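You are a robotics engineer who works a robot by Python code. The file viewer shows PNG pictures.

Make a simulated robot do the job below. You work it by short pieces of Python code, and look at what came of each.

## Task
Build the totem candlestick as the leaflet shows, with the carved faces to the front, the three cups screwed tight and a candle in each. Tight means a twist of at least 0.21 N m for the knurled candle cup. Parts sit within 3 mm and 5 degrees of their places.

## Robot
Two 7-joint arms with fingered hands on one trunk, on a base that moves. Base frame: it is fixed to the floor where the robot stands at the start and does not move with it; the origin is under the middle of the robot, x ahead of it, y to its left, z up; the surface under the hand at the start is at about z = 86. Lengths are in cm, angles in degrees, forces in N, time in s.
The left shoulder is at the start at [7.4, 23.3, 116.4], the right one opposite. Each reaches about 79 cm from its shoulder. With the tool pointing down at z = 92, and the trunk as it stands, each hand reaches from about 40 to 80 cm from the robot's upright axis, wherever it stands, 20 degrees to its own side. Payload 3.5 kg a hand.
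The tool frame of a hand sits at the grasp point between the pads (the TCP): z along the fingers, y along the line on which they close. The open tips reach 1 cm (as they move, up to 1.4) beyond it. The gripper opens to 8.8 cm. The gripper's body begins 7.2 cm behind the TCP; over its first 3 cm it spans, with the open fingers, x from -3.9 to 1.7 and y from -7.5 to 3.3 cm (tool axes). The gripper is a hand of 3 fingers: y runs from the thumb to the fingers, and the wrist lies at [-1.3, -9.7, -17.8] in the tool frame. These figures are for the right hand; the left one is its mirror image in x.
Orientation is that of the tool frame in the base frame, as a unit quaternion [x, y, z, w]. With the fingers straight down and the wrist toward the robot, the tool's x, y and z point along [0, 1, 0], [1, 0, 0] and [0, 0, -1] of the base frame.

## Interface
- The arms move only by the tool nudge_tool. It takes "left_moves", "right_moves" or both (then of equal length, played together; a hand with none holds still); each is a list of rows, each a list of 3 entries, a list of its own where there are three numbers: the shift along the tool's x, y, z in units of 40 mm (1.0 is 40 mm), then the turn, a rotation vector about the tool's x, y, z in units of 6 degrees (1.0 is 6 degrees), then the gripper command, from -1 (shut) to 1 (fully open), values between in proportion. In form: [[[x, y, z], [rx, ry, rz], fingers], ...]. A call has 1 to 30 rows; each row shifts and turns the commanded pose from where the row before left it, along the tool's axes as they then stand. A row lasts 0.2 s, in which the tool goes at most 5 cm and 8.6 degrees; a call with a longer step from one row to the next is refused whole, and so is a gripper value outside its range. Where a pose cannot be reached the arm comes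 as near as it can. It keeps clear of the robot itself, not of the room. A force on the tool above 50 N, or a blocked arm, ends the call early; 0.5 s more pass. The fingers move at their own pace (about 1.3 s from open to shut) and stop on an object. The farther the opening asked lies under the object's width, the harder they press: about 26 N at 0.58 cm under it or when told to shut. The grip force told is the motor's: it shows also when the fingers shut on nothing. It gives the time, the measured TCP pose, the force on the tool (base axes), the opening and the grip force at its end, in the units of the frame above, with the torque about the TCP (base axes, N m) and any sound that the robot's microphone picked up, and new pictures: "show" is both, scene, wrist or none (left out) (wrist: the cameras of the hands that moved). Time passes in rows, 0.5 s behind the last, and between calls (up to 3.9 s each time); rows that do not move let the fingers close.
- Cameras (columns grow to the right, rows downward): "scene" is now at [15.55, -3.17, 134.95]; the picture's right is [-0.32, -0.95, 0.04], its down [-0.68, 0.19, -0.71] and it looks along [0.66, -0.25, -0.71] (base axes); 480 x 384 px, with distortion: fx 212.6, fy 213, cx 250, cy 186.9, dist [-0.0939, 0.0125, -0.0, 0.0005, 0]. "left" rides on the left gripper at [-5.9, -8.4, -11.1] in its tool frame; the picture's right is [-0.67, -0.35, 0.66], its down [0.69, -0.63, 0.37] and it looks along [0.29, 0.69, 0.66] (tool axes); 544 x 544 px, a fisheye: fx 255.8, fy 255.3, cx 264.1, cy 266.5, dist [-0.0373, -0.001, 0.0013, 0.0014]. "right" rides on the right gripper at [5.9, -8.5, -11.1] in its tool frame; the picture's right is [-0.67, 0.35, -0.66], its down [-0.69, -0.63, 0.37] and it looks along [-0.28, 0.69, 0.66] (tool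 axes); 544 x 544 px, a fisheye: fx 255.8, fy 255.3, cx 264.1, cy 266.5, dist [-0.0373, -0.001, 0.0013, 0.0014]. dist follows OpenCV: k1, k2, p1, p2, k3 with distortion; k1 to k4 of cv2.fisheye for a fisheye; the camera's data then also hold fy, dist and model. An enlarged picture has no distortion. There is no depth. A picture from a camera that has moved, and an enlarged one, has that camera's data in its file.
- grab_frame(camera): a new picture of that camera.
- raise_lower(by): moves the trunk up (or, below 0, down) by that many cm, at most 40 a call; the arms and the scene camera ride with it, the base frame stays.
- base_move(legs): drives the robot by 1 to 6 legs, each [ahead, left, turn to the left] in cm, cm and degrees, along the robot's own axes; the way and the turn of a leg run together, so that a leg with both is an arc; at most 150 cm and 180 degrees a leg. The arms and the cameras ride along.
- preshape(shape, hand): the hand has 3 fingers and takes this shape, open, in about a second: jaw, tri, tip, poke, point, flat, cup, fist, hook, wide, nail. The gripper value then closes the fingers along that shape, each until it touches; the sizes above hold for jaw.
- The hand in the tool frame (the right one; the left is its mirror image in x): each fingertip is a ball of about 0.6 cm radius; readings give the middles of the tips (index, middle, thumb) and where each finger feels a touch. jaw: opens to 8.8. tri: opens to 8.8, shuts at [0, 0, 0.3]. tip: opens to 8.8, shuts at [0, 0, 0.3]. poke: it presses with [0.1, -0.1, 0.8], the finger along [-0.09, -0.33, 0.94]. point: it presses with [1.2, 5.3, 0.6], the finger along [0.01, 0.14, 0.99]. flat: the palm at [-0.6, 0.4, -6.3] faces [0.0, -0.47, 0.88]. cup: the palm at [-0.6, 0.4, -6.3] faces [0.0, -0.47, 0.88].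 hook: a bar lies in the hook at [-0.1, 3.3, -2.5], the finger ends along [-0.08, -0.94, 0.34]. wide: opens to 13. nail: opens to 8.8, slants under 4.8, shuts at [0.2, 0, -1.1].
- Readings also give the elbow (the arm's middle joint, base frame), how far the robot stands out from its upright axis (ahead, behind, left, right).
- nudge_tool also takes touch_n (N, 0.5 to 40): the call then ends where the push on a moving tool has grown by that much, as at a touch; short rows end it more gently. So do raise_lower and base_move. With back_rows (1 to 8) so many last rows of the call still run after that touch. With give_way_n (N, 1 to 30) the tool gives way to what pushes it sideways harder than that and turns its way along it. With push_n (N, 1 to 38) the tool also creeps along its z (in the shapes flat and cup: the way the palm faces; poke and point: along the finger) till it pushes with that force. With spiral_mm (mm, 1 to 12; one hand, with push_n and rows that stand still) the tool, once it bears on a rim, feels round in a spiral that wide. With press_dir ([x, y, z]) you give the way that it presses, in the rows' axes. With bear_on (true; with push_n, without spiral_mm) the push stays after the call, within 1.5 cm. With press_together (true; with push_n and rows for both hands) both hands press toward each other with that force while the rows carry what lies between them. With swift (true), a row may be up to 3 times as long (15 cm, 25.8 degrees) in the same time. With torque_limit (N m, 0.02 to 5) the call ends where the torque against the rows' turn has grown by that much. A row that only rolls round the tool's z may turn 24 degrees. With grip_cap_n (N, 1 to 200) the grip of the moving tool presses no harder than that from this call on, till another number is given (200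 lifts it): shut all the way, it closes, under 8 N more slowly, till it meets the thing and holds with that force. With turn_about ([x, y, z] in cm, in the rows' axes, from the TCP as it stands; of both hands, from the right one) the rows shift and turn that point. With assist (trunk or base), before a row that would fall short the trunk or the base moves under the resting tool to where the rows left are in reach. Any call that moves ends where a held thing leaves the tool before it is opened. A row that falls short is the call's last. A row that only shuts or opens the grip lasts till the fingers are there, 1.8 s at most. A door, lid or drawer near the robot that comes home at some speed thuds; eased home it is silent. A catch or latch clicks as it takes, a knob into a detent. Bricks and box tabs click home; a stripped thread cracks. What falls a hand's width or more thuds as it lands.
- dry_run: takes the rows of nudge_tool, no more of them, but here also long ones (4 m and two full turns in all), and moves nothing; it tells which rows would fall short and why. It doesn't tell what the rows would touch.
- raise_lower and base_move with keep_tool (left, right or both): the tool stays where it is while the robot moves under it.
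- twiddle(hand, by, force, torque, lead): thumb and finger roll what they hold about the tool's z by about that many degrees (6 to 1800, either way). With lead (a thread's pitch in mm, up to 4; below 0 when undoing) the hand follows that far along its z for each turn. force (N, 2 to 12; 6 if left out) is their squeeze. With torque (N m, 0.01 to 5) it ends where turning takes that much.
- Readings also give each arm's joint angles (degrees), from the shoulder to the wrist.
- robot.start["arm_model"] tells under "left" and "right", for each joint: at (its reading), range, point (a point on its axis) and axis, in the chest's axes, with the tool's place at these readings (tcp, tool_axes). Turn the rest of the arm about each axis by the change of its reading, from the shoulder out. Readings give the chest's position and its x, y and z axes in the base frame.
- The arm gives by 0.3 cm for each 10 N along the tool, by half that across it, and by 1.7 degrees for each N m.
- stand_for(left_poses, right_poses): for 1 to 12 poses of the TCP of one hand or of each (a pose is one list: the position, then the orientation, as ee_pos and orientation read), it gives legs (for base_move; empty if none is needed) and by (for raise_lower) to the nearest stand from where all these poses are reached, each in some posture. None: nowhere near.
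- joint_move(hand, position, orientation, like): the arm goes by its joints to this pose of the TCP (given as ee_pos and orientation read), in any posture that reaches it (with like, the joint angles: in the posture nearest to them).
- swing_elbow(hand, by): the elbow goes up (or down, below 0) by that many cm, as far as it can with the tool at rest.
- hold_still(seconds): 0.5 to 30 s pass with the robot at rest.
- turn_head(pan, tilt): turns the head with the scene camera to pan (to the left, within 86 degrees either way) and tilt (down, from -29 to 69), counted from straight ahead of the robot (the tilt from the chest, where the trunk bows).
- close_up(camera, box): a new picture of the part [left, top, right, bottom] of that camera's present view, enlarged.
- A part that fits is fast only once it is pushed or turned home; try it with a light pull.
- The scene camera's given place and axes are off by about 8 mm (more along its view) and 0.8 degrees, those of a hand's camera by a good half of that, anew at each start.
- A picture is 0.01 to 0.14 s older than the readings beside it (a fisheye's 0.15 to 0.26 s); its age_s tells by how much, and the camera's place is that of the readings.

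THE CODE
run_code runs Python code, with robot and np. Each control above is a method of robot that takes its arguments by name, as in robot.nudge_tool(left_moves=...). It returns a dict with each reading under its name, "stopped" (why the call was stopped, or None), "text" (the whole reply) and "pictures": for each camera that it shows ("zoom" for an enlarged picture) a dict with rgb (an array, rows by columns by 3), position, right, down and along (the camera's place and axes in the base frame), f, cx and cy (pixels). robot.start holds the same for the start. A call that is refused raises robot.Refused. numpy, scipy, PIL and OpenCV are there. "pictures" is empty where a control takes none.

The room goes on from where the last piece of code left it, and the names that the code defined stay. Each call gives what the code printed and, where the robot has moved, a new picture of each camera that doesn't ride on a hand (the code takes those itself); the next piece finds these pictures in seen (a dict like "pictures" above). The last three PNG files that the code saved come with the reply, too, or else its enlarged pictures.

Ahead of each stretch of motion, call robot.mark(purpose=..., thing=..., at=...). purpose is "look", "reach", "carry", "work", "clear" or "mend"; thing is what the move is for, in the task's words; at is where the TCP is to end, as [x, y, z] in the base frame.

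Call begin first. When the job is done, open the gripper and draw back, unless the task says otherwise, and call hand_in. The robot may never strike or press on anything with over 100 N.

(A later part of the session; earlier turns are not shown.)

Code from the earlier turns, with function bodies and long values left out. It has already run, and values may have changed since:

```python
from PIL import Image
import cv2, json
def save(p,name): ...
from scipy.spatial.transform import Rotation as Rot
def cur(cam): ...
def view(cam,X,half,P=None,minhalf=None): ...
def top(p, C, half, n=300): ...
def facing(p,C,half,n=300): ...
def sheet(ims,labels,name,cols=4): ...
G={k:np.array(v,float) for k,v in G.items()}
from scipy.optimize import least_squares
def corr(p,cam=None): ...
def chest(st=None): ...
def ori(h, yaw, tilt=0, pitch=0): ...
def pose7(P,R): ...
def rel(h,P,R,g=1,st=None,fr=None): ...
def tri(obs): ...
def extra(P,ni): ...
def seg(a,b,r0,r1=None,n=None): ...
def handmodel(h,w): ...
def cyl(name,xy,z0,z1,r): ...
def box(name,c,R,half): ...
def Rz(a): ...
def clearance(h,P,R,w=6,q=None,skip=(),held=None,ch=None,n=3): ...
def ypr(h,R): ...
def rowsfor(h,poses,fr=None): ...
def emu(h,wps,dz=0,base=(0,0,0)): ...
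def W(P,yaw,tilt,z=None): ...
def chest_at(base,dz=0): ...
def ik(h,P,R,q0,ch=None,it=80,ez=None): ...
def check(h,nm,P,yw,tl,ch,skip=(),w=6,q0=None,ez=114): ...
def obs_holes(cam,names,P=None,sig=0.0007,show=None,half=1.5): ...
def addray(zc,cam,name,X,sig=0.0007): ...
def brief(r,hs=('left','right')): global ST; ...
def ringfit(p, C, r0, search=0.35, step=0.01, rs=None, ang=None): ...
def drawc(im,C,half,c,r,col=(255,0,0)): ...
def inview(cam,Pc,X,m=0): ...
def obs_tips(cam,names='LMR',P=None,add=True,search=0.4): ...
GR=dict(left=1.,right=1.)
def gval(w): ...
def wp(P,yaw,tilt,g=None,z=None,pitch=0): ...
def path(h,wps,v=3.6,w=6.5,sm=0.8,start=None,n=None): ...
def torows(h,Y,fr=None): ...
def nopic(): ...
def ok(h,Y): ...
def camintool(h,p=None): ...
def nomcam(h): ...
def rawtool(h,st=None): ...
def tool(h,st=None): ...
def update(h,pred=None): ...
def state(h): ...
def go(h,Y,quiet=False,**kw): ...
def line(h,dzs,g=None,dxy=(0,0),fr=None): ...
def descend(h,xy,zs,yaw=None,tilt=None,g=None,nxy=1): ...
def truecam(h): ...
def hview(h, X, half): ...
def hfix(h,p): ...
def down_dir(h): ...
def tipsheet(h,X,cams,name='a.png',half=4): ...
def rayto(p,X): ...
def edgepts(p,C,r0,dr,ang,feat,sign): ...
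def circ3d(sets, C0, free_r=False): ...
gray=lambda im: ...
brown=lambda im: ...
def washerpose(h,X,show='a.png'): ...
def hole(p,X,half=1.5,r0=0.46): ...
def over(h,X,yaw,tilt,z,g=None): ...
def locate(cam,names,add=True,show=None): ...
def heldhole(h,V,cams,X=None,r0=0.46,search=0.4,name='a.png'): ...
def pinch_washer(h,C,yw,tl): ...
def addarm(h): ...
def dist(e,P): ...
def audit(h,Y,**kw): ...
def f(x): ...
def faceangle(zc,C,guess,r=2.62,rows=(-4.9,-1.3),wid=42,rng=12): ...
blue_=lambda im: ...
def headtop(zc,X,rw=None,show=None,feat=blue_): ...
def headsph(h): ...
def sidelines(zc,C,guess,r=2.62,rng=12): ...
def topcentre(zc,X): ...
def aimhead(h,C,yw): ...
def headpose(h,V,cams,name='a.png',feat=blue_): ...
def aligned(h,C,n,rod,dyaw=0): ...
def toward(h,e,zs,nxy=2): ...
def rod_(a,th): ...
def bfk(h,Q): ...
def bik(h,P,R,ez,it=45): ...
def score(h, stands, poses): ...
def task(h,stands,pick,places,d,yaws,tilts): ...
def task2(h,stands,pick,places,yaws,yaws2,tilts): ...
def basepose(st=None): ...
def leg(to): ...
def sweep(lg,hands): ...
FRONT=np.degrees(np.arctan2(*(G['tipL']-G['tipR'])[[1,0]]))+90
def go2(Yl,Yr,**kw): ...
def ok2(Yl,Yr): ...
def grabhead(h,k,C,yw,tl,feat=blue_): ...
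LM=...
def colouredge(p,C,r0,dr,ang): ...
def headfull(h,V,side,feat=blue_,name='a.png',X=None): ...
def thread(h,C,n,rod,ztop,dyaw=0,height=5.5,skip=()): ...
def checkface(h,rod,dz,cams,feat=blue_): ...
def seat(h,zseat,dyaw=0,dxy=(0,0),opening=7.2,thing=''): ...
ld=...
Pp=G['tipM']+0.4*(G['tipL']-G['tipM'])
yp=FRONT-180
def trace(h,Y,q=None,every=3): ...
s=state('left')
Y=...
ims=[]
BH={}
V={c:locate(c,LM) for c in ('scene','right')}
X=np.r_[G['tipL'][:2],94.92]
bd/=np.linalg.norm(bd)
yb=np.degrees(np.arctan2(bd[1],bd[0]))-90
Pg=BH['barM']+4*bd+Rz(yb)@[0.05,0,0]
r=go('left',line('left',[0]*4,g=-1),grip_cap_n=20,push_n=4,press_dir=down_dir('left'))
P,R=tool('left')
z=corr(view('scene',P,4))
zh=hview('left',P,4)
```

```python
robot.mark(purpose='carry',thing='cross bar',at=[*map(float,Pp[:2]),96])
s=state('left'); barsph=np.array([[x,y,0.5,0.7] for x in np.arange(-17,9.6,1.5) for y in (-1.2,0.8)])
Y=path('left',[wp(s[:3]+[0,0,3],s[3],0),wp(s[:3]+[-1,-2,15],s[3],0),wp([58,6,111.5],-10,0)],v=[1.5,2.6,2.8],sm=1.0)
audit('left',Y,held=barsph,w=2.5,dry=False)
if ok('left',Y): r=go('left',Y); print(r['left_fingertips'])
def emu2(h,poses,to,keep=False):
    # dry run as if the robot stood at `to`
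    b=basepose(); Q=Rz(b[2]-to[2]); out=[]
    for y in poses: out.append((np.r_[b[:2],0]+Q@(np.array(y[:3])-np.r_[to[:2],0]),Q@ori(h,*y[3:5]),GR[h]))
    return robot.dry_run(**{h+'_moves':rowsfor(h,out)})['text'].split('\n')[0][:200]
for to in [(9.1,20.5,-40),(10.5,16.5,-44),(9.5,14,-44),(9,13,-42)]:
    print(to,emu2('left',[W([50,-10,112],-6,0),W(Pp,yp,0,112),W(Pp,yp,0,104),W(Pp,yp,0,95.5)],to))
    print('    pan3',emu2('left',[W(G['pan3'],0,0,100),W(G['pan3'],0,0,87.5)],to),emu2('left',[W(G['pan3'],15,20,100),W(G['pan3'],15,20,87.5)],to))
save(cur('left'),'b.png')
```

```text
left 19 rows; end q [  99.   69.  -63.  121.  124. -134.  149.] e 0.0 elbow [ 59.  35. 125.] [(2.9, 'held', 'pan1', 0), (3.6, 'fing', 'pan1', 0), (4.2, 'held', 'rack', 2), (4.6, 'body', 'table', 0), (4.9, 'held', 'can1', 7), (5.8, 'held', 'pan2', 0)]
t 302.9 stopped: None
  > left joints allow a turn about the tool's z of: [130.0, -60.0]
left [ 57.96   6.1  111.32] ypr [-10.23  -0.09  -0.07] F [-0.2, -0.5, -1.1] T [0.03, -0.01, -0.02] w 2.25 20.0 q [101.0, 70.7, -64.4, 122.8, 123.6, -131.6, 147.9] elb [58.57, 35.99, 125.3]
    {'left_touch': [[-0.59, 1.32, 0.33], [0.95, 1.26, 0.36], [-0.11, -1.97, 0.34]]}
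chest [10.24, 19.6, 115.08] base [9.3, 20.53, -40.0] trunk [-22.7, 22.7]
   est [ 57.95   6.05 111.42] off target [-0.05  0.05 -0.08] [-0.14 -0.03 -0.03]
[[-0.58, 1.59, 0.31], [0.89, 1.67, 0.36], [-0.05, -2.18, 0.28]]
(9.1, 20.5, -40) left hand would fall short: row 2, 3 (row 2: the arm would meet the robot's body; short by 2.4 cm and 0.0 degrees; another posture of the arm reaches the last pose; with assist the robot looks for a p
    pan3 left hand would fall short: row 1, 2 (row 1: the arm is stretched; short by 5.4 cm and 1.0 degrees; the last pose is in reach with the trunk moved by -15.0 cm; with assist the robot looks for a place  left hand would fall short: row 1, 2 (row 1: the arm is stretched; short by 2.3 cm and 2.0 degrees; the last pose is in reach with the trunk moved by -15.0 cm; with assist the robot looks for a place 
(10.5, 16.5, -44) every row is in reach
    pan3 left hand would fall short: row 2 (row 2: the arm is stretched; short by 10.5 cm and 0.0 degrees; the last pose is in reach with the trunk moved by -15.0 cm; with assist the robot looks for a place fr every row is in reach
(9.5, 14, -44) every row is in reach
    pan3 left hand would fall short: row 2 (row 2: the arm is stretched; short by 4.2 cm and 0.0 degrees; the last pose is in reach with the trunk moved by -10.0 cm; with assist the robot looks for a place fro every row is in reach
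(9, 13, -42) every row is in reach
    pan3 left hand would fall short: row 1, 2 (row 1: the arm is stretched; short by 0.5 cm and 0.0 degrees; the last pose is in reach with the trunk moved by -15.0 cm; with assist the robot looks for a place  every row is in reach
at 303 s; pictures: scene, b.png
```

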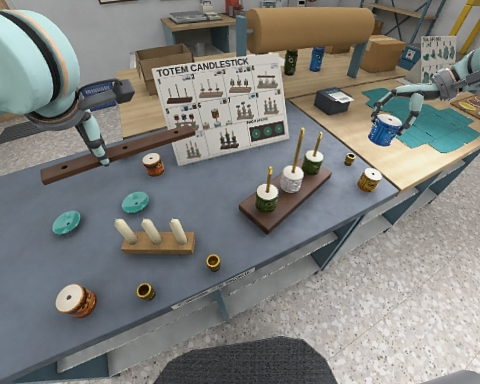

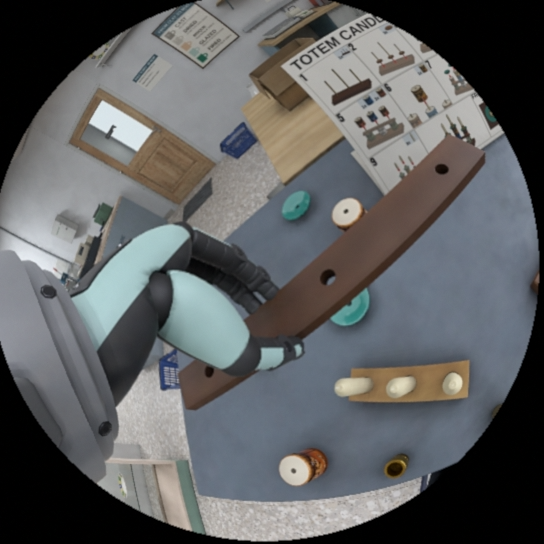

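```python
r=brief(robot.base_move(legs=[leg((10.2,16.3,-43.5))])); update('left'); update('right'); print(basepose())
Y=path('left',[wp(Pp+[4,4,0],yp-1,0,z=111.8),wp(Pp,yp,0,z=111.3)],v=2.8,sm=1.0)
audit('left',Y,held=barsph,w=2.5,dry=False)
if ok('left',Y): r=go('left',Y)
V={c:locate(c,LM) for c in ('scene','left','right')}
def barpose(X0=None):
    P,R=tool('left'); ims=[]; lab=[]; rays=[]
    for nm,x in (('L',6),('M',-4),('R',-14)):
        X=P+R@np.array([x,-0.3,0.1]) if X0 is None else X0[nm]
        for c in V:
            if not inview(c,corr(cur(c),c),X): continue
            zc=V[c](X,2.5); Cb,rr,sc=ringfit(zc,X,0.475,0.6); ims.append(drawc(top(zc,X,1.5,200),X,1.5,Cb,rr)); lab.append(f'{c} {nm} {rr:.3f} {sc:.1f}'); rays.append((nm,c,rayto(zc,Cb),rr,sc))
    sheet(ims,lab,'a.png',3); return rays
rays=barpose()
sheet([facing(V[c](G['tipM'],14),G['tipM'],15,600)[0] for c in ('scene','right')],['',''],'b.png')
```

```text
t 304.4 stopped: None
left [ 57.71  -1.39 111.35] ypr [-13.65  -0.07   0.09] F [-0.1, 0.3, -0.6] T [0.03, -0.03, 0.02] w 2.25 19.4 q [101.1, 70.7, -64.5, 122.8, 123.7, -131.7, 148.0] elb [60.34, 28.61, 125.58]
    {'left_touch': [[-0.67, 1.27, 0.31], [0.91, 1.26, 0.26], [-0.1, -1.91, 0.27]]}
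right [ 21.27 -47.39 109.74] ypr [-11.84  30.22   0.26] F [0.1, 0.0, -1.4] T [-0.01, -0.01, -0.02] w 4.6 13.9 q [64.7, 84.5, -39.8, 71.6, 159.0, -96.7, 12.7] elb [-9.78, -34.54, 117.86]
    {'right_touch': [[0.51, 2.4, 0.31], [-0.86, 2.25, 0.37], [0.01, -2.95, 0.3]]}
chest [11.06, 14.96, 115.12] base [10.03, 16.53, -43.3] trunk [-22.8, 22.6]
[ 10.04  15.92 -43.5 ]
left 14 rows; end q [ 135.   12.  -97.   68.  137. -116.  154.] e 0.0 elbow [ 40.   3. 133.] [(1.8, 'held', 'rodM', 13), (3.9, 'fing', 'rodM', 13), (7.2, 'held', 'rodR', 13), (7.3, 'held', 'rodL', 12), (7.5, 'body', 'rodM', 13), (8.3, 'fing', 'rodL', 9)]
t 307.7 stopped: None
  > left joints allow a turn about the tool's z of: [180.0, 0.0]
left [ 38.34 -24.52 111.4 ] ypr [-4.3  -0.16  0.01] F [-0.2, 0.5, -0.4] T [0.03, -0.02, -0.01] w 2.24 20.0 q [130.6, 12.8, -89.8, 68.6, 135.6, -124.1, 159.8] elb [41.78, 3.42, 131.33]
    {'left_touch': [[-0.67, 1.31, 0.31], [0.83, 1.46, 0.24], [0.0, -1.91, 0.33]]}
chest [11.01, 15.18, 115.2] base [10.02, 16.57, -43.3] trunk [-22.8, 22.6]
   est [ 38.49 -24.6  111.3 ] off target [-0.16  0.16  0.  ] [ 0.13 -0.06 -0.02]
scene located by [('tipL', 0.01), ('tipR', 0.01), ('yellow', 0.01), ('red1', 0.01), ('red2', 0.01), ('pan2', 0.01), ('pan1', 0.01), ('pan3', 0.02)] shift [ 0.04 -0.05  0.  ] [0.02 0.01 0.  ]
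left located by [('tipL', 0.03), ('tipR', 0.03)] shift [-0.11  0.01  0.1 ] [ 0.08  0.01 -0.23]
right located by [('tipR', 0.01), ('yellow', 0.01)] shift [-0.11  0.07  0.08] [ 0.07  0.02 -0.03]
at 308 s; pictures: scene, a.png, b.png
```

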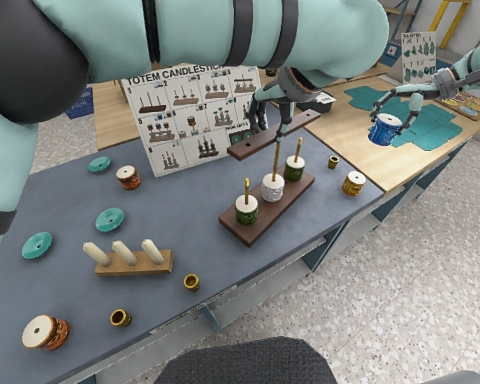

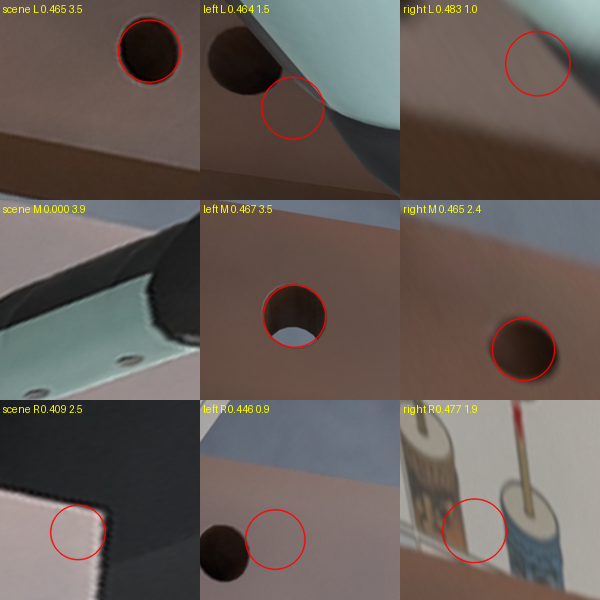

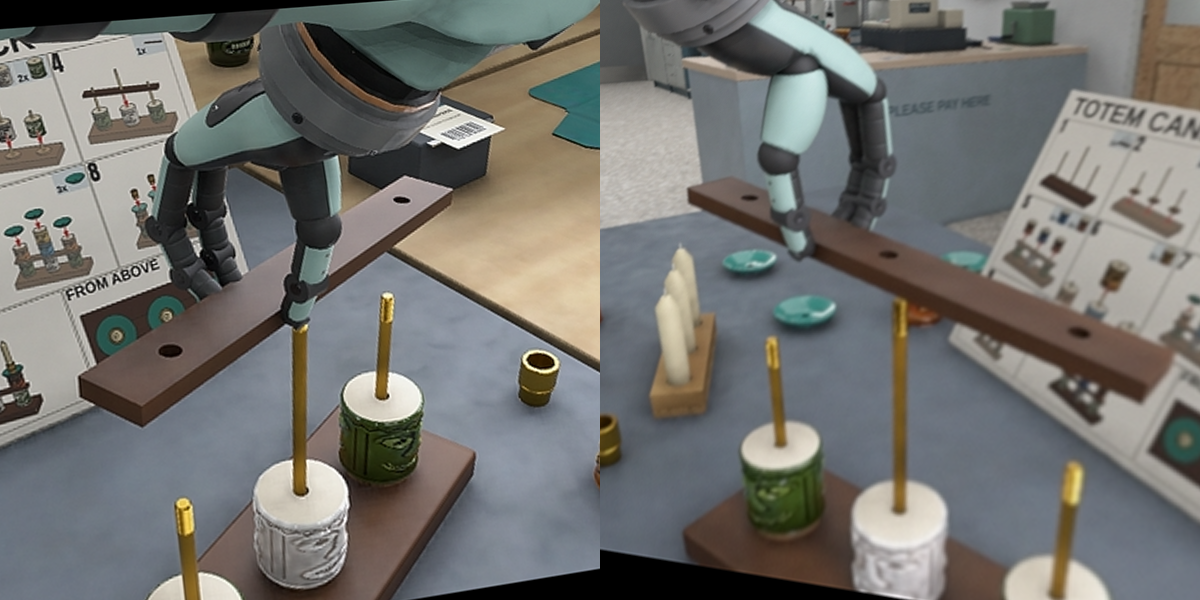

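```python
def barfit(X0,search=1.3,cams=('scene','left','right')):
    X0=dict(X0)
    for it in range(2):
        ims=[];lab=[];rays=[]
        for j,nm in ((1,'L'),(0,'M'),(-1,'R')):
            X=X0[nm]
            for c in cams:
                if not inview(c,corr(cur(c),c),X): continue
                zc=V[c](X,2.8); Cb,_,_=hole(zc,X,search if it==0 else 0.4); Cb,rr,sc=ringfit(zc,Cb,0.475,0.15)
                good=abs(rr-0.475)<0.04 and sc>2.0 and (it==0 or np.linalg.norm(Cb-X)<0.35)
                ims.append(drawc(top(zc,X,1.2,160),X,1.2,Cb,rr)); lab.append(f'{c} {nm} {rr:.3f} {sc:.1f} {"" if good else "REJ"}')
                if good: rays.append((j,c,*rayto(zc,Cb)))
        def pts(x): u=np.array([x[3],1,x[4]]); u/=np.linalg.norm(u); return {j:x[:3]+10*j*u for j in (1,0,-1)}
        def f(x):
            p=pts(x); return np.concatenate([np.cross(p[j]-o,d) for j,c,o,d in rays])
        u=(X0['L']-X0['R']); s=least_squares(f,np.r_[X0['M'],u[0]/u[1],u[2]/u[1]],loss='soft_l1',f_scale=0.03); p=pts(s.x); X0=dict(L=p[1],M=p[0],R=p[-1])
    print([(j,c,round(float(np.linalg.norm(np.cross(p[j]-o,d))),2)) for j,c,o,d in rays]); sheet(ims,lab,'a.png',5)
    for k in 'LMR': print(k,X0[k],'to rod',(G['tip'+k]-X0[k]))
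    u=X0['L']-X0['R']; print('yaw',np.degrees(np.arctan2(u[1],u[0]))-(FRONT-90),'sag',np.degrees(np.arcsin(u[2]/20))); return X0
P,R=tool('left'); X0={nm:P+R@np.array([x,-0.3,0.1-0.07*x]) for nm,x in (('L',6),('M',-4),('R',-14))}
XB=barfit(X0)
```

```text
[(1, 'scene', 0.07), (1, 'left', 0.05), (0, 'left', 0.02), (0, 'right', 0.01), (-1, 'scene', 0.12), (-1, 'left', 0.08), (-1, 'right', 0.03)]
L [ 38.71 -18.51 111.93] to rod [ 0.41 -0.27 -9.07]
M [ 37.89 -28.42 110.86] to rod [ 0.45 -0.33 -2.49]
R [ 37.06 -38.33 109.78] to rod [ 0.5  -0.4  -6.91]
yaw -0.28835164585436246 sag 6.178151806944242
at 308 s; pictures: a.png
```

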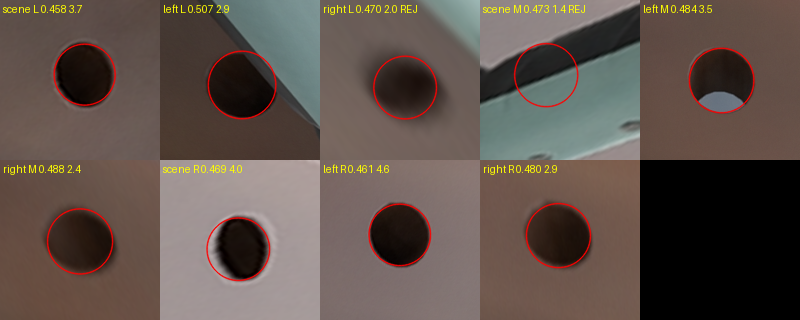

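```python
def baralign(XB,zM):
    P,R=tool('left'); u=XB['L']-XB['R']; u/=np.linalg.norm(u); w=G['tipL']-G['tipR']; w[2]=0; w/=np.linalg.norm(w)
    ax=np.cross(u,w); Q=Rot.from_rotvec(ax/np.linalg.norm(ax)*np.arcsin(np.linalg.norm(ax))).as_matrix(); T=np.r_[G['tipM'][:2],zM]
    return np.r_[T+Q@(P-XB['M']),ypr('left',Q@R),-1],{k:T+Q@(v-XB['M']) for k,v in XB.items()}
e,XP=baralign(XB,110.4); print(e)
Y=path('left',[e],v=0.6,w=2.5,sm=0.6)
if ok('left',Y): r=go('left',Y)
SH=([],[]); V={c:locate(c,LM,show=SH if c!='scene' else None) for c in ('scene','left','right')}; sheet(*SH,'b.png',8)
XB=barfit(XP,0.6)
```

```text
[ 38.93 -24.9  110.43  -4.08   6.12   0.01  -1.  ]
t 309.1 stopped: None
  > left joints allow a turn about the tool's z of: [190.0, -10.0]
left [ 38.99 -24.77 110.53] ypr [-4.3   6.25  0.01] F [-0.6, 1.2, -0.2] T [0.0, 0.02, -0.01] w 2.24 20.1 q [128.7, 16.6, -88.9, 75.9, 127.9, -117.8, 163.2] elb [43.66, 4.42, 131.26]
    {'left_touch': [[-0.57, 1.31, 0.32], [0.93, 1.43, 0.35], [0.01, -1.91, 0.29]]}
chest [11.0, 15.17, 115.2] base [10.02, 16.57, -43.3] trunk [-22.8, 22.6]
   est [ 38.94 -24.82 110.45] off target [0.01 0.09 0.02] [-0.18  0.13  0.01]
scene located by [('tipL', 0.01), ('tipR', 0.01), ('yellow', 0.01), ('red1', 0.01), ('red2', 0.01), ('pan2', 0.01), ('pan1', 0.01), ('pan3', 0.02)] shift [ 0.03 -0.05  0.01] [0.02 0.01 0.  ]
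left located by [('tipL', 0.01), ('tipR', 0.01)] shift [ 0.1  -0.02  0.23] [-0.02 -0.05  0.03]
right located by [('tipL', 0.01), ('tipR', 0.01), ('yellow', 0.01)] shift [-0.1   0.08  0.1 ] [ 0.09 -0.    0.01]
[(1, 'scene', 0.05), (1, 'left', 0.01), (1, 'right', 0.01), (0, 'left', 0.02), (0, 'right', 0.02), (-1, 'scene', 0.06), (-1, 'left', 0.02), (-1, 'right', 0.01)]
L [ 39.43 -18.78 110.57] to rod [-0.31 -0.01 -7.7 ]
M [ 38.43 -28.73 110.56] to rod [-0.09 -0.02 -2.19]
R [ 37.43 -38.68 110.56] to rod [ 0.12 -0.04 -7.7 ]
yaw -1.2246966588908776 sag 0.01049720792495551
at 309 s; pictures: scene, b.png, a.png
```

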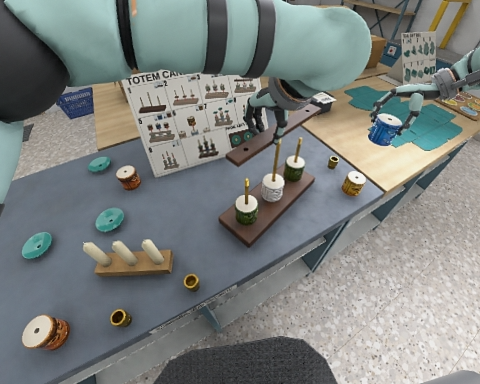

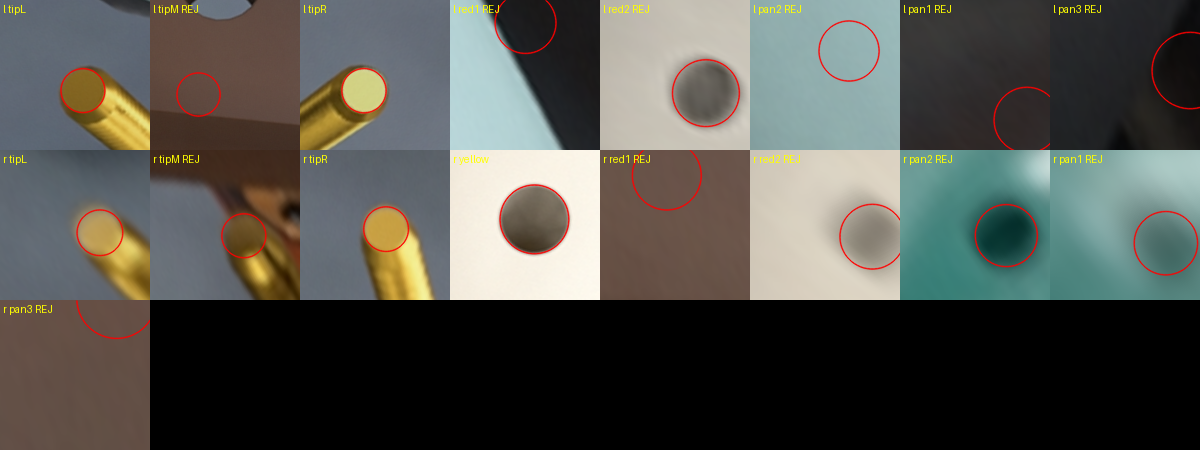

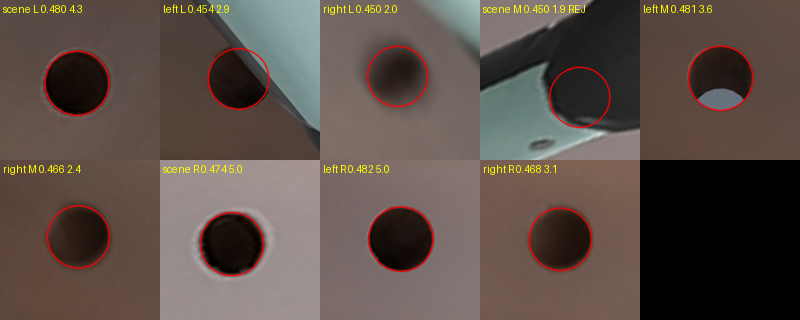

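```python
e,XP=baralign(XB,110.56); off=e[2]-110.56
Y=toward('left',e,off+np.array([110.2,109.8,109.5,109.25,109.0,108.7,108.3,107.8,107.2,106.6,106.0,105.4,105.0]))
if ok('left',Y): r=go('left',Y,touch_n=3)
dzz=tool('left')[0][2]-e[2]
V={c:locate(c,LM) for c in ('scene','left','right')}
XB=barfit({k:v+[0,0,dzz] for k,v in XP.items()},0.5)
sheet([facing(V[c](G['tipM']-[0,0,4],14),G['tipM']-[0,0,4],15,600)[0] for c in ('scene','right')],['',''],'b.png')
```

```text
t 312.2 stopped: None
  > left joints allow a turn about the tool's z of: [200.0, -10.0]
left [ 38.78 -24.79 105.02] ypr [-2.94  6.32 -0.32] F [-1.6, 1.1, 1.2] T [0.01, 0.01, -0.05] w 2.24 20.2 q [124.8, 14.1, -92.4, 78.2, 122.9, -113.3, 167.1] elb [43.98, 3.38, 128.87]
    {'left_touch': [[-0.6, 1.25, 0.37], [0.89, 1.3, 0.21], [-0.22, -1.81, 0.33]]}
chest [10.97, 15.2, 115.2] base [10.02, 16.57, -43.3] trunk [-22.8, 22.6]
   est [ 38.81 -24.78 104.99] off target [0.05 0.05 0.11] [ 0.05  0.08 -0.29]
scene located by [('yellow', 0.0), ('red1', 0.01), ('red2', 0.01), ('pan2', 0.01), ('pan1', 0.01), ('pan3', 0.02)] shift [ 0.05 -0.02 -0.01] [ 0.01  0.01 -0.02]
left located by [('tipM', 0.0)] shift [-0.01 -0.03 -0.01] [-0.  0. -0.]
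right located by [('tipM', 0.0), ('tipR', 0.01), ('yellow', 0.01)] shift [-0.08  0.05  0.07] [ 0.07  0.01 -0.04]
[(1, 'scene', 0.16), (1, 'left', 0.04), (1, 'right', 0.07), (0, 'left', 0.05), (0, 'right', 0.05), (-1, 'left', 0.01), (-1, 'right', 0.04)]
L [ 38.94 -18.78 105.  ] to rod [ 0.18 -0.01 -2.14]
M [ 38.59 -28.77 105.1 ] to rod [-0.25  0.02  3.27]
R [ 38.24 -38.76 105.2 ] to rod [-0.68  0.04 -2.33]
yaw 2.472791022328437 sag -0.5682396881832869
at 312 s; pictures: scene, a.png, b.png
```

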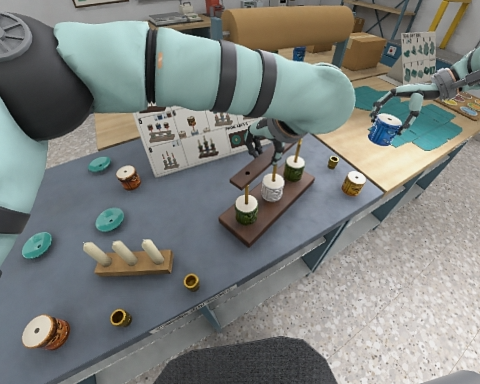

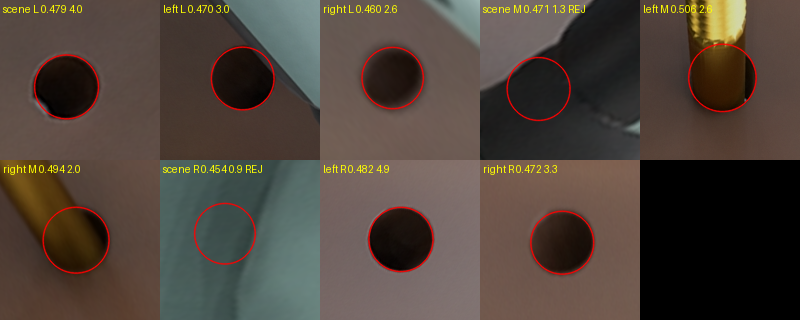

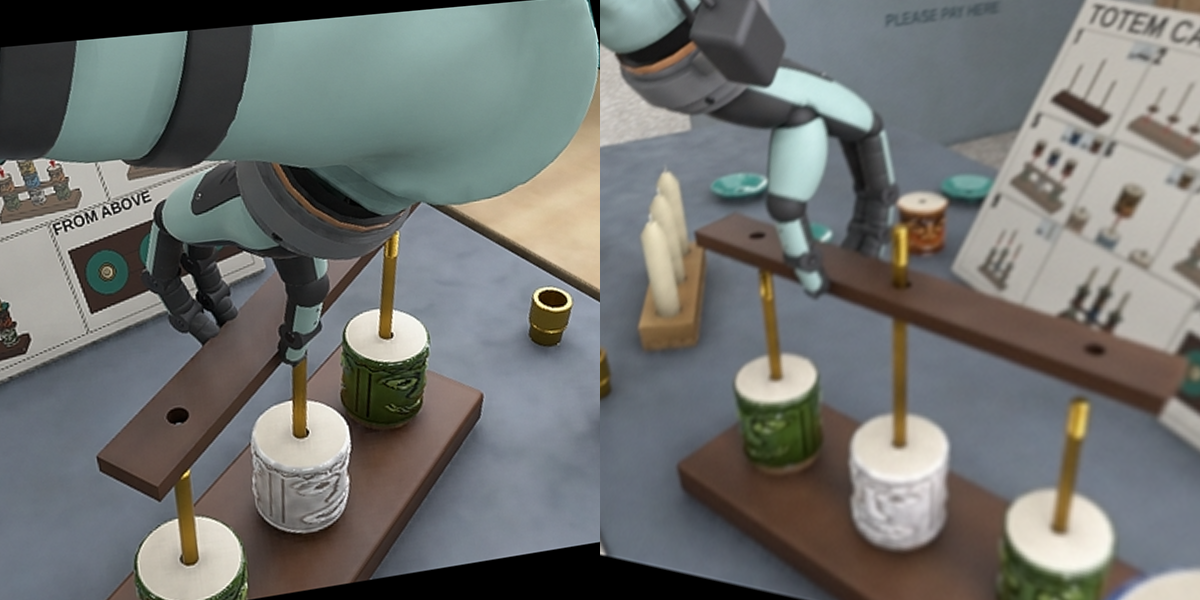

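```python
def baryaw(XB,name='a.png'):
    rays=[];ims=[];lab=[]
    for j,nm in ((1,'L'),(-1,'R')):
        for c in V:
            X=XB[nm]; zc=V[c](X,2.8); Cb,_,_=hole(zc,X,0.6); Cb,rr,sc=ringfit(zc,Cb,0.475,0.15); good=abs(rr-0.475)<0.04 and sc>2.0
            ims.append(drawc(top(zc,X,1.2,160),X,1.2,Cb,rr)); lab.append(f'{c} {nm} {rr:.3f} {sc:.1f} {"" if good else "REJ"}')
            if good: rays.append((j,c,*rayto(zc,Cb)))
    for j in (1,-1):
        rr_=[(o,d) for jj,c,o,d in rays if jj==j]
        for a in range(len(rr_)):
            for b_ in range(a): print(j,a,b_,tri([rr_[a],rr_[b_]]))
    def pts(x): u=np.array([x[3],1,x[4]]); u/=np.linalg.norm(u); return {j:x[:3]+10*j*u for j in (1,0,-1)}
    def f(x):
        p=pts(x); return np.r_[np.concatenate([np.cross(p[j]-o-(x[5:] if c=='left' else 0),d) for j,c,o,d in rays]),(x[:2]-G['tipM'][:2])*0.6,x[5:]*0.2]
    u=XB['L']-XB['R']; s=least_squares(f,np.r_[XB['M'],u[0]/u[1],u[2]/u[1],0,0,0]); p=pts(s.x); X=dict(L=p[1],M=p[0],R=p[-1]); u=X['L']-X['R']
    print(np.round(s.fun,2),s.x[5:]); sheet(ims,lab,name,6)
    for k in 'LMR': print(k,X[k],'to rod',(G['tip'+k]-X[k]))
    print('yaw',np.degrees(np.arctan2(u[1],u[0]))-(FRONT-90),'sag',np.degrees(np.arcsin(u[2]/20))); return X
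XB2=baryaw(XB)
A,Lb,o=obs_tips('scene',add=False); A2,Lb2,o=obs_tips('right',add=False); sheet(A+A2,Lb+Lb2,'b.png',6)
zc=V['left'](XB['M'],6); Image.fromarray(zc['rgb']).save('c.png')
```

```text
1 1 0 (array([ 38.99, -18.72, 104.86]), np.float64(0.058527726836982805))
1 2 0 (array([ 38.92, -18.65, 104.97]), np.float64(0.06113621235858884))
1 2 1 (array([ 38.88, -18.84, 105.08]), np.float64(0.053822242958167975))
-1 1 0 (array([ 38.25, -38.79, 105.17]), np.float64(0.010518469849206808))
[ 0.1   0.03  0.04 -0.   -0.   -0.    0.05 -0.05 -0.01  0.   -0.    0.   -0.05 -0.01 -0.08  0.1   0.01 -0.02  0.01  0.  ] [-0.1   0.05  0.01]
L [ 38.88 -18.74 104.98] to rod [ 0.24 -0.05 -2.11]
M [ 38.51 -28.73 105.1 ] to rod [-0.17 -0.02  3.27]
R [ 38.13 -38.72 105.23] to rod [-0.58 -0.   -2.36]
yaw 2.337237311389714 sag -0.7071237551264332
scene tipL d [-0.38 -0.26] 0.288 0.94
scene tipM d [ 0.14 -0.37] 0.274 0.76
scene tipR d [-0.2   0.34] 0.28 1.97
right tipL d [-0.52 -0.43] 0.21 1.97
right tipM d [-0.09 -0.15] 0.3 2.65
right tipR d [-0.02 -0.07] 0.284 3.49
at 312 s; pictures: a.png, b.png, c.png
```

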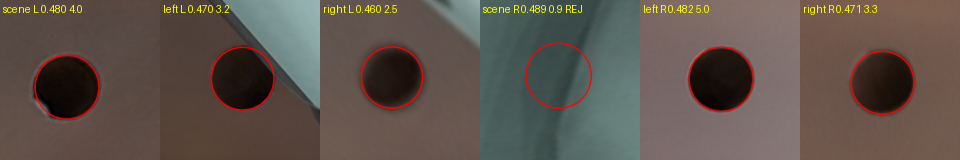

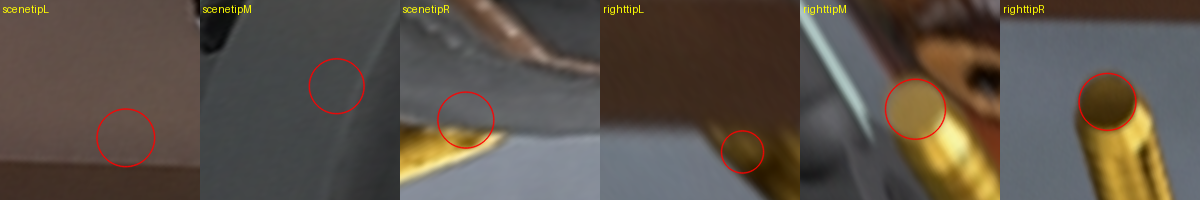

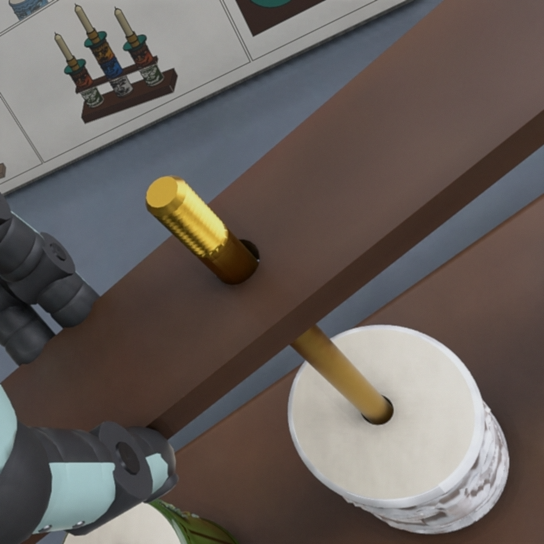

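```python
def swing(h,centre,dyaw,dz,dtilt=0):
    P,R=tool(h); c=np.r_[centre[:2],P[2]]; Q=Rz(dyaw); e=np.r_[c+Q@(P-c)+[0,0,dz],ypr(h,Q@R),GR[h]]; e[4]+=dtilt; return e
e=swing('left',G['tipM'],-2.2,-0.6); print(e)
r=go('left',toward('left',e,[e[2]+0.3,e[2]]),touch_n=4)
V={c:locate(c,LM,add=False) for c in ('scene','left','right')}
XB2=baryaw({k:np.r_[G['tip'+k][:2],104.5] for k in 'LMR'})
ims=[]
for c,k in (('scene','L'),('right','L'),('left','L'),('right','R'),('left','R')):
    X=G['tip'+k]+[0,0,0]; im=facing(V[c](X,4),X,4,400)[0]; im=np.ascontiguousarray(im); cv2.line(im,(200,0),(200,400),(255,0,0),1); ims.append(im)
sheet(ims,['scene L','right L','left L','right R','left R'],'b.png',3)
```

```text
[ 38.96 -24.81 104.39  -5.18   6.33  -0.27  -1.  ]
t 313.1 stopped: None
  > left joints allow a turn about the tool's z of: [200.0, -10.0]
left [ 39.   -24.83 104.31] ypr [-4.97  6.15 -0.27] F [0.4, 2.4, 0.5] T [0.02, 0.02, 0.0] w 2.24 20.0 q [123.5, 14.4, -92.0, 79.1, 120.7, -112.3, 165.4] elb [44.5, 3.47, 128.33]
    {'left_touch': [[-0.56, 1.3, 0.35], [0.9, 1.21, 0.13], [-0.19, -1.96, 0.29]]}
chest [10.99, 15.21, 115.2] base [10.02, 16.57, -43.3] trunk [-22.8, 22.6]
   est [ 38.94 -24.84 104.38] off target [-0.03 -0.03 -0.01] [ 0.19 -0.1   0.01]
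scene located by [('yellow', 0.0), ('red1', 0.01), ('red2', 0.0), ('pan2', 0.0), ('pan1', 0.01), ('pan3', 0.01)] shift [ 0.04 -0.02 -0.  ] [ 0.01  0.01 -0.01]
left located by [('tipM', 0.0)] shift [0.05 0.05 0.05] [ 0.01 -0.01  0.01]
right located by [('tipM', 0.01), ('yellow', 0.01)] shift [-0.07  0.13  0.11] [ 0.09 -0.01  0.01]
1 1 0 (array([ 39.23, -18.85, 104.27]), np.float64(0.005990021323605746))
1 2 0 (array([ 39.25, -18.86, 104.29]), np.float64(0.025341611900474192))
1 2 1 (array([ 39.15, -18.97, 104.38]), np.float64(0.018580743596840924))
-1 1 0 (array([ 37.58, -38.87, 104.64]), np.float64(0.10331736566642852))
[ 0.01 -0.01  0.01 -0.01  0.04  0.03  0.01 -0.04 -0.05 -0.03 -0.04  0.02 -0.01  0.04  0.    0.06 -0.04  0.01  0.02 -0.03] [ 0.05  0.12 -0.15]
L [ 39.21 -18.85 104.29] to rod [-0.09  0.07 -1.42]
M [ 38.44 -28.82 104.4 ] to rod [-0.1   0.07  3.97]
R [ 37.66 -38.79 104.52] to rod [-0.1   0.07 -1.65]
yaw 0.03957792278566785 sag -0.6652076225079175
at 313 s; pictures: scene, a.png, b.png
```

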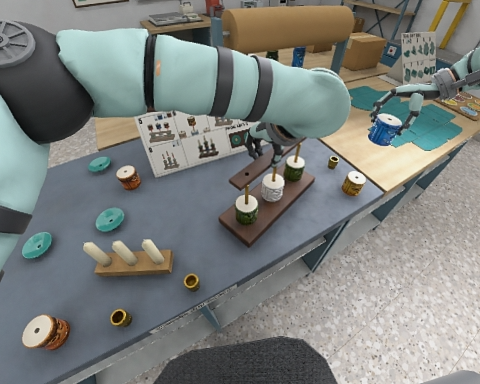

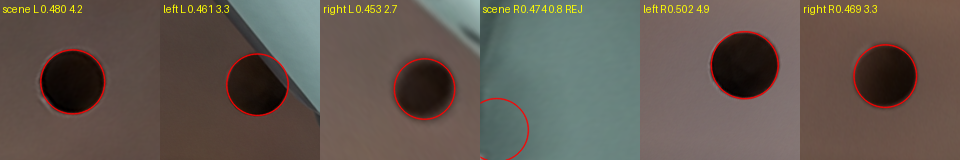

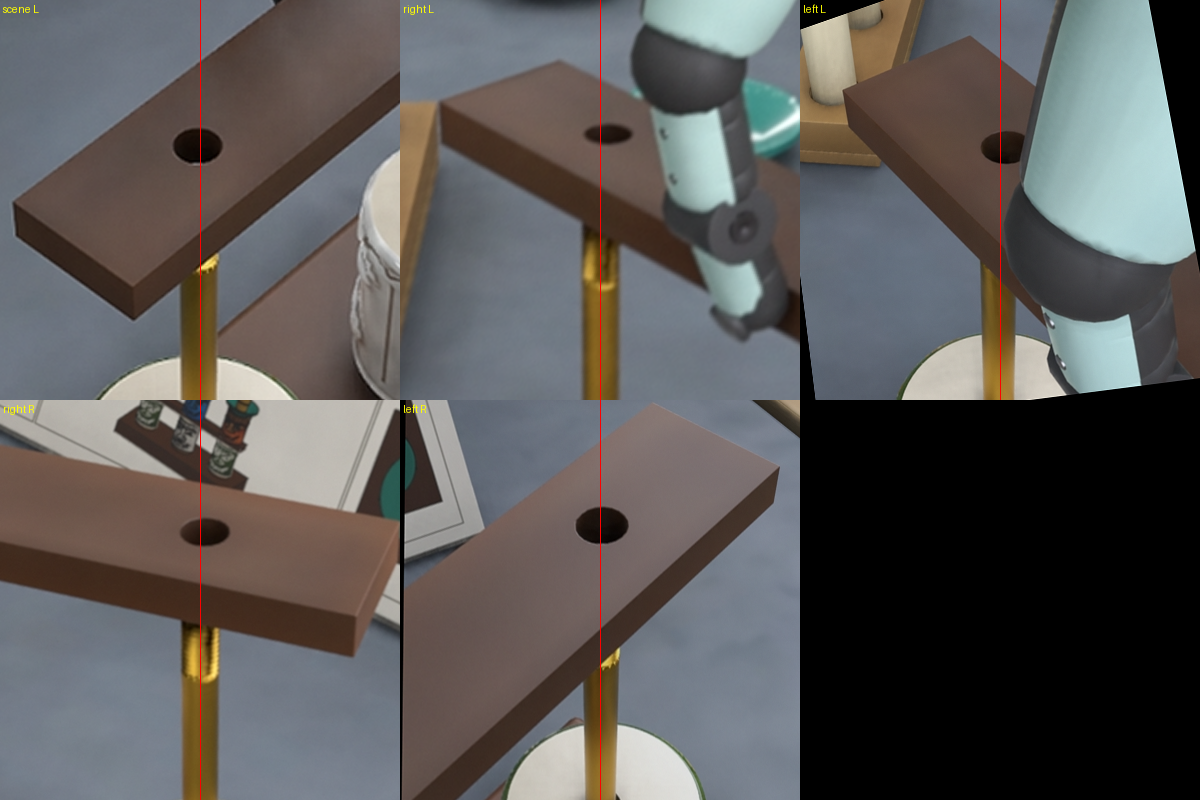

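```python
e=state('left'); e[:2]+=[-0.04,0.08]; z0=e[2]
Y=toward('left',e,z0-np.array([0.15,0.35,0.55,0.75,0.95,1.2,1.5,1.9,2.4]),nxy=1)
r=go('left',Y,touch_n=3)
if not r['stopped']:
    e2=e.copy(); e2[2]=96.6; Y=path('left',[e2],v=1.1,sm=1.0); audit('left',Y,w=2.5,dry=False,skip=('base',))
    if ok('left',Y): r=go('left',Y,touch_n=6)
sheet([facing(corr(view(c,G['tipM']-[0,0,10],14)),G['tipM']-[0,0,10],15,600)[0] for c in ('scene','right')],['',''],'b.png')
```

```text
t 315.3 stopped: None
  > left joints allow a turn about the tool's z of: [200.0, -10.0]
left [ 38.91 -24.79 101.96] ypr [-4.97  6.15 -0.27] F [-2.4, -0.7, 0.5] T [0.02, 0.03, -0.06] w 2.19 20.3 q [120.0, 13.6, -91.9, 79.9, 117.2, -112.1, 167.1] elb [44.75, 2.91, 126.67]
    {'left_touch': [[-0.61, 1.29, 0.37], [0.92, 1.38, 0.19], [-0.02, -1.91, 0.35]]}
chest [10.86, 15.22, 115.11] base [10.02, 16.57, -43.3] trunk [-22.8, 22.6]
   est [ 38.93 -24.8  101.97] off target [ 0.03 -0.04 -0.01] [ 0.04 -0.06 -0.03]
left 8 rows; end q [ 132.    5. -117.   79.  122.  -81.  158.] e 0.0 elbow [ 39.   2. 130.] [(1.3, 'fing', 'stackM', 7), (2.3, 'body', 'rodL', 6), (2.3, 'fing', 'stackL', 7), (2.6, 'body', 'rodM', 1), (3.0, 'fing', 'rodM', 0), (4.1, 'fing', 'rodL', 6)]
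t 318.0 stopped: None
  > left joints allow a turn about the tool's z of: [200.0, -10.0]
left [ 38.97 -24.76  96.42] ypr [-5.11  6.41  0.12] F [-0.3, 0.2, 0.3] T [0.02, 0.02, 0.02] w 2.19 20.0 q [114.8, 11.0, -94.8, 80.1, 110.5, -107.7, 168.4] elb [45.06, 2.13, 123.49]
    {'left_touch': [[-0.51, 1.24, 0.35], [0.96, 1.28, 0.16], [-0.15, -1.94, 0.35]]}
chest [10.91, 15.22, 115.11] base [10.02, 16.57, -43.3] trunk [-22.8, 22.6]
   est [ 38.92 -24.75  96.53] off target [ 0.02  0.   -0.07] [-0.12  0.09  0.28]
at 318 s; pictures: scene, b.png
```

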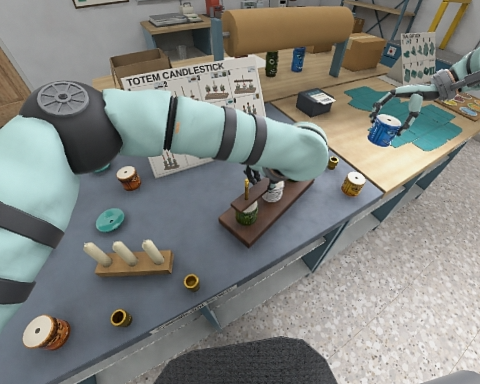

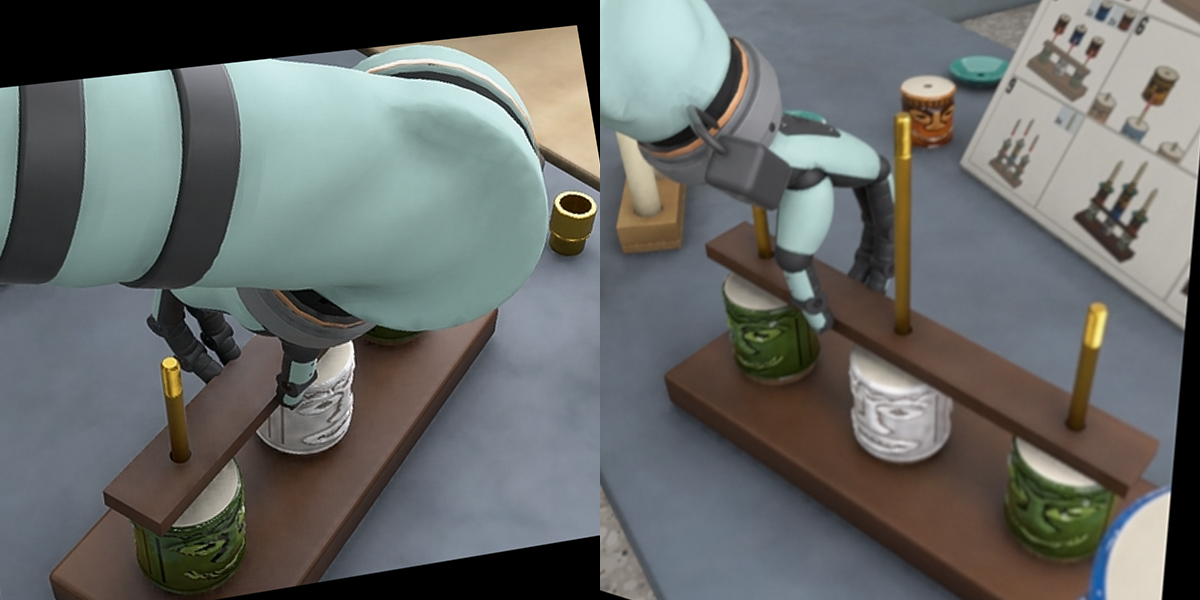

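```python
if seat('left',95.95,opening=4.6,thing='cross bar'):
    box('bar',[*G['tipM'][:2],95.45],Rz(FRONT-180),[1.6,13.5,0.5])
b=tuple(basepose()); L,M,Rr=[G['tip'+k][:2] for k in 'LMR']
def table(h,pick,places,d,yaws,tilts):
    for t in tilts:
        m=score(h,[b],[[*p,y+(d if i else 0),t] for y in yaws for i,p in enumerate([pick]+places)]).reshape(len(yaws),-1)
        print(h,t,[(y,int(x[0]),int(x[1:].min())) for y,x in zip(yaws,m)])
print('red1->L'); table('left',G['red1']-[0,0,1.6],[[*L,99.8],[*L,109]],-55,range(-30,46,15),[0,15,28])
print('red1->R'); table('left',G['red1']-[0,0,1.6],[[*Rr,99.8],[*Rr,109]],-55,range(-30,46,15),[0,15,28])
print('red2->L'); table('left',G['red2']-[0,0,1.6],[[*L,99.8],[*L,109]],-50,range(-45,46,15),[0,15,28])
print('red2->R'); table('right',G['red2']-[0,0,1.6],[[*Rr,99.8],[*Rr,109]],-50,range(0,91,15),[0,15,28]); nopic()
```

```text
t 319.7 stopped: stopped in row 6 (left hand): the force on the tool changed by as much as was asked; the commanded pose now lies on the row's line, as far along as the tool got
  > left joints allow a turn about the tool's z of: [200.0, -10.0]
  > stopped in row 6 (left hand): the force on the tool changed by as much as was asked; the commanded pose now lies on the row's line, as far along as the tool got
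left [ 38.84 -24.88  95.98] ypr [-5.26  6.5   0.19] F [0.6, -0.4, 1.1] T [-0.01, -0.01, 0.02] w 2.19 19.8 q [114.3, 10.6, -95.2, 79.9, 109.8, -107.2, 168.5] elb [45.42, 2.1, 122.95]
    {'left_touch': [[-0.62, 1.26, 0.32], [0.98, 1.39, 0.26], [-0.16, -1.88, 0.33]]}
chest [10.99, 15.23, 115.32] base [10.02, 16.57, -43.3] trunk [-22.9, 22.5]
   est [ 38.88 -24.82  95.99] off target [-0.04 -0.06  0.59] [-0.14  0.16  0.12]
t 321.1 stopped: None
  > left joints allow a turn about the tool's z of: [200.0, -10.0]
left [ 38.84 -24.88  95.96] ypr [-5.26  6.5   0.19] F [-0.2, -0.6, 0.2] T [0.01, 0.0, -0.04] w 4.58 0.2 q [114.3, 10.6, -95.2, 79.9, 109.8, -107.2, 168.5] elb [45.08, 2.14, 123.0]
    {'left_mean force': [-0.15, 0.18, 0.3]}
chest [11.0, 15.22, 115.32] base [10.02, 16.57, -43.3] trunk [-22.9, 22.5]
   est [ 38.88 -24.82  95.98] off target [-0.   -0.   -0.01] [-0.01 -0.    0.  ]
red1->L
left 0 [(-30, 29, 29), (-15, 29, 29), (0, 29, 16), (15, 29, 12), (30, 21, 4), (45, 9, -9)]
left 15 [(-30, 29, 29), (-15, 29, 29), (0, 29, 28), (15, 27, 21), (30, 11, 3), (45, -14, -41)]
left 28 [(-30, 29, 29), (-15, 29, 29), (0, 29, 25), (15, 18, 23), (30, 5, 4), (45, -6, -66)]
red1->R
left 0 [(-30, 29, 6), (-15, 29, 4), (0, 29, 0), (15, 29, -4), (30, 21, -39), (45, 9, -50)]
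left 15 [(-30, 29, 7), (-15, 29, 11), (0, 29, 12), (15, 27, 9), (30, 11, 3), (45, -14, -7)]
left 28 [(-30, 29, 4), (-15, 29, 17), (0, 29, 20), (15, 18, 18), (30, 5, 15), (45, -6, 10)]
red2->L
left 0 [(-45, -83, 29), (-30, -121, 29), (-15, -147, 26), (0, -149, 15), (15, -128, 13), (30, -96, 1), (45, -116, -7)]
left 15 [(-45, -11, 29), (-30, -60, 29), (-15, -110, 29), (0, -155, 28), (15, -177, 15), (30, -163, -5), (45, -147, -48)]
left 28 [(-45, 6, 29), (-30, -4, 29), (-15, -58, 28), (0, -120, 24), (15, -177, 22), (30, -203, -12), (45, -191, -92)]
red2->R
right 0 [(0, -69, 29), (15, -27, 29), (30, 0, 29), (45, 1, 29), (60, 0, 29), (75, -40, 29), (90, -106, 27)]
right 15 [(0, 1, 29), (15, 4, 29), (30, 4, 29), (45, 1, 29), (60, -53, 29), (75, -169, 22), (90, -145, 14)]
right 28 [(0, 7, 29), (15, 8, 29), (30, 6, 29), (45, -8, 28), (60, -159, 17), (75, -185, 14), (90, -202, -63)]
at 321 s; pictures: scene, none.png
```

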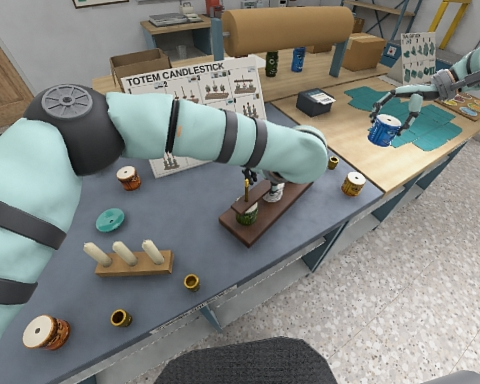

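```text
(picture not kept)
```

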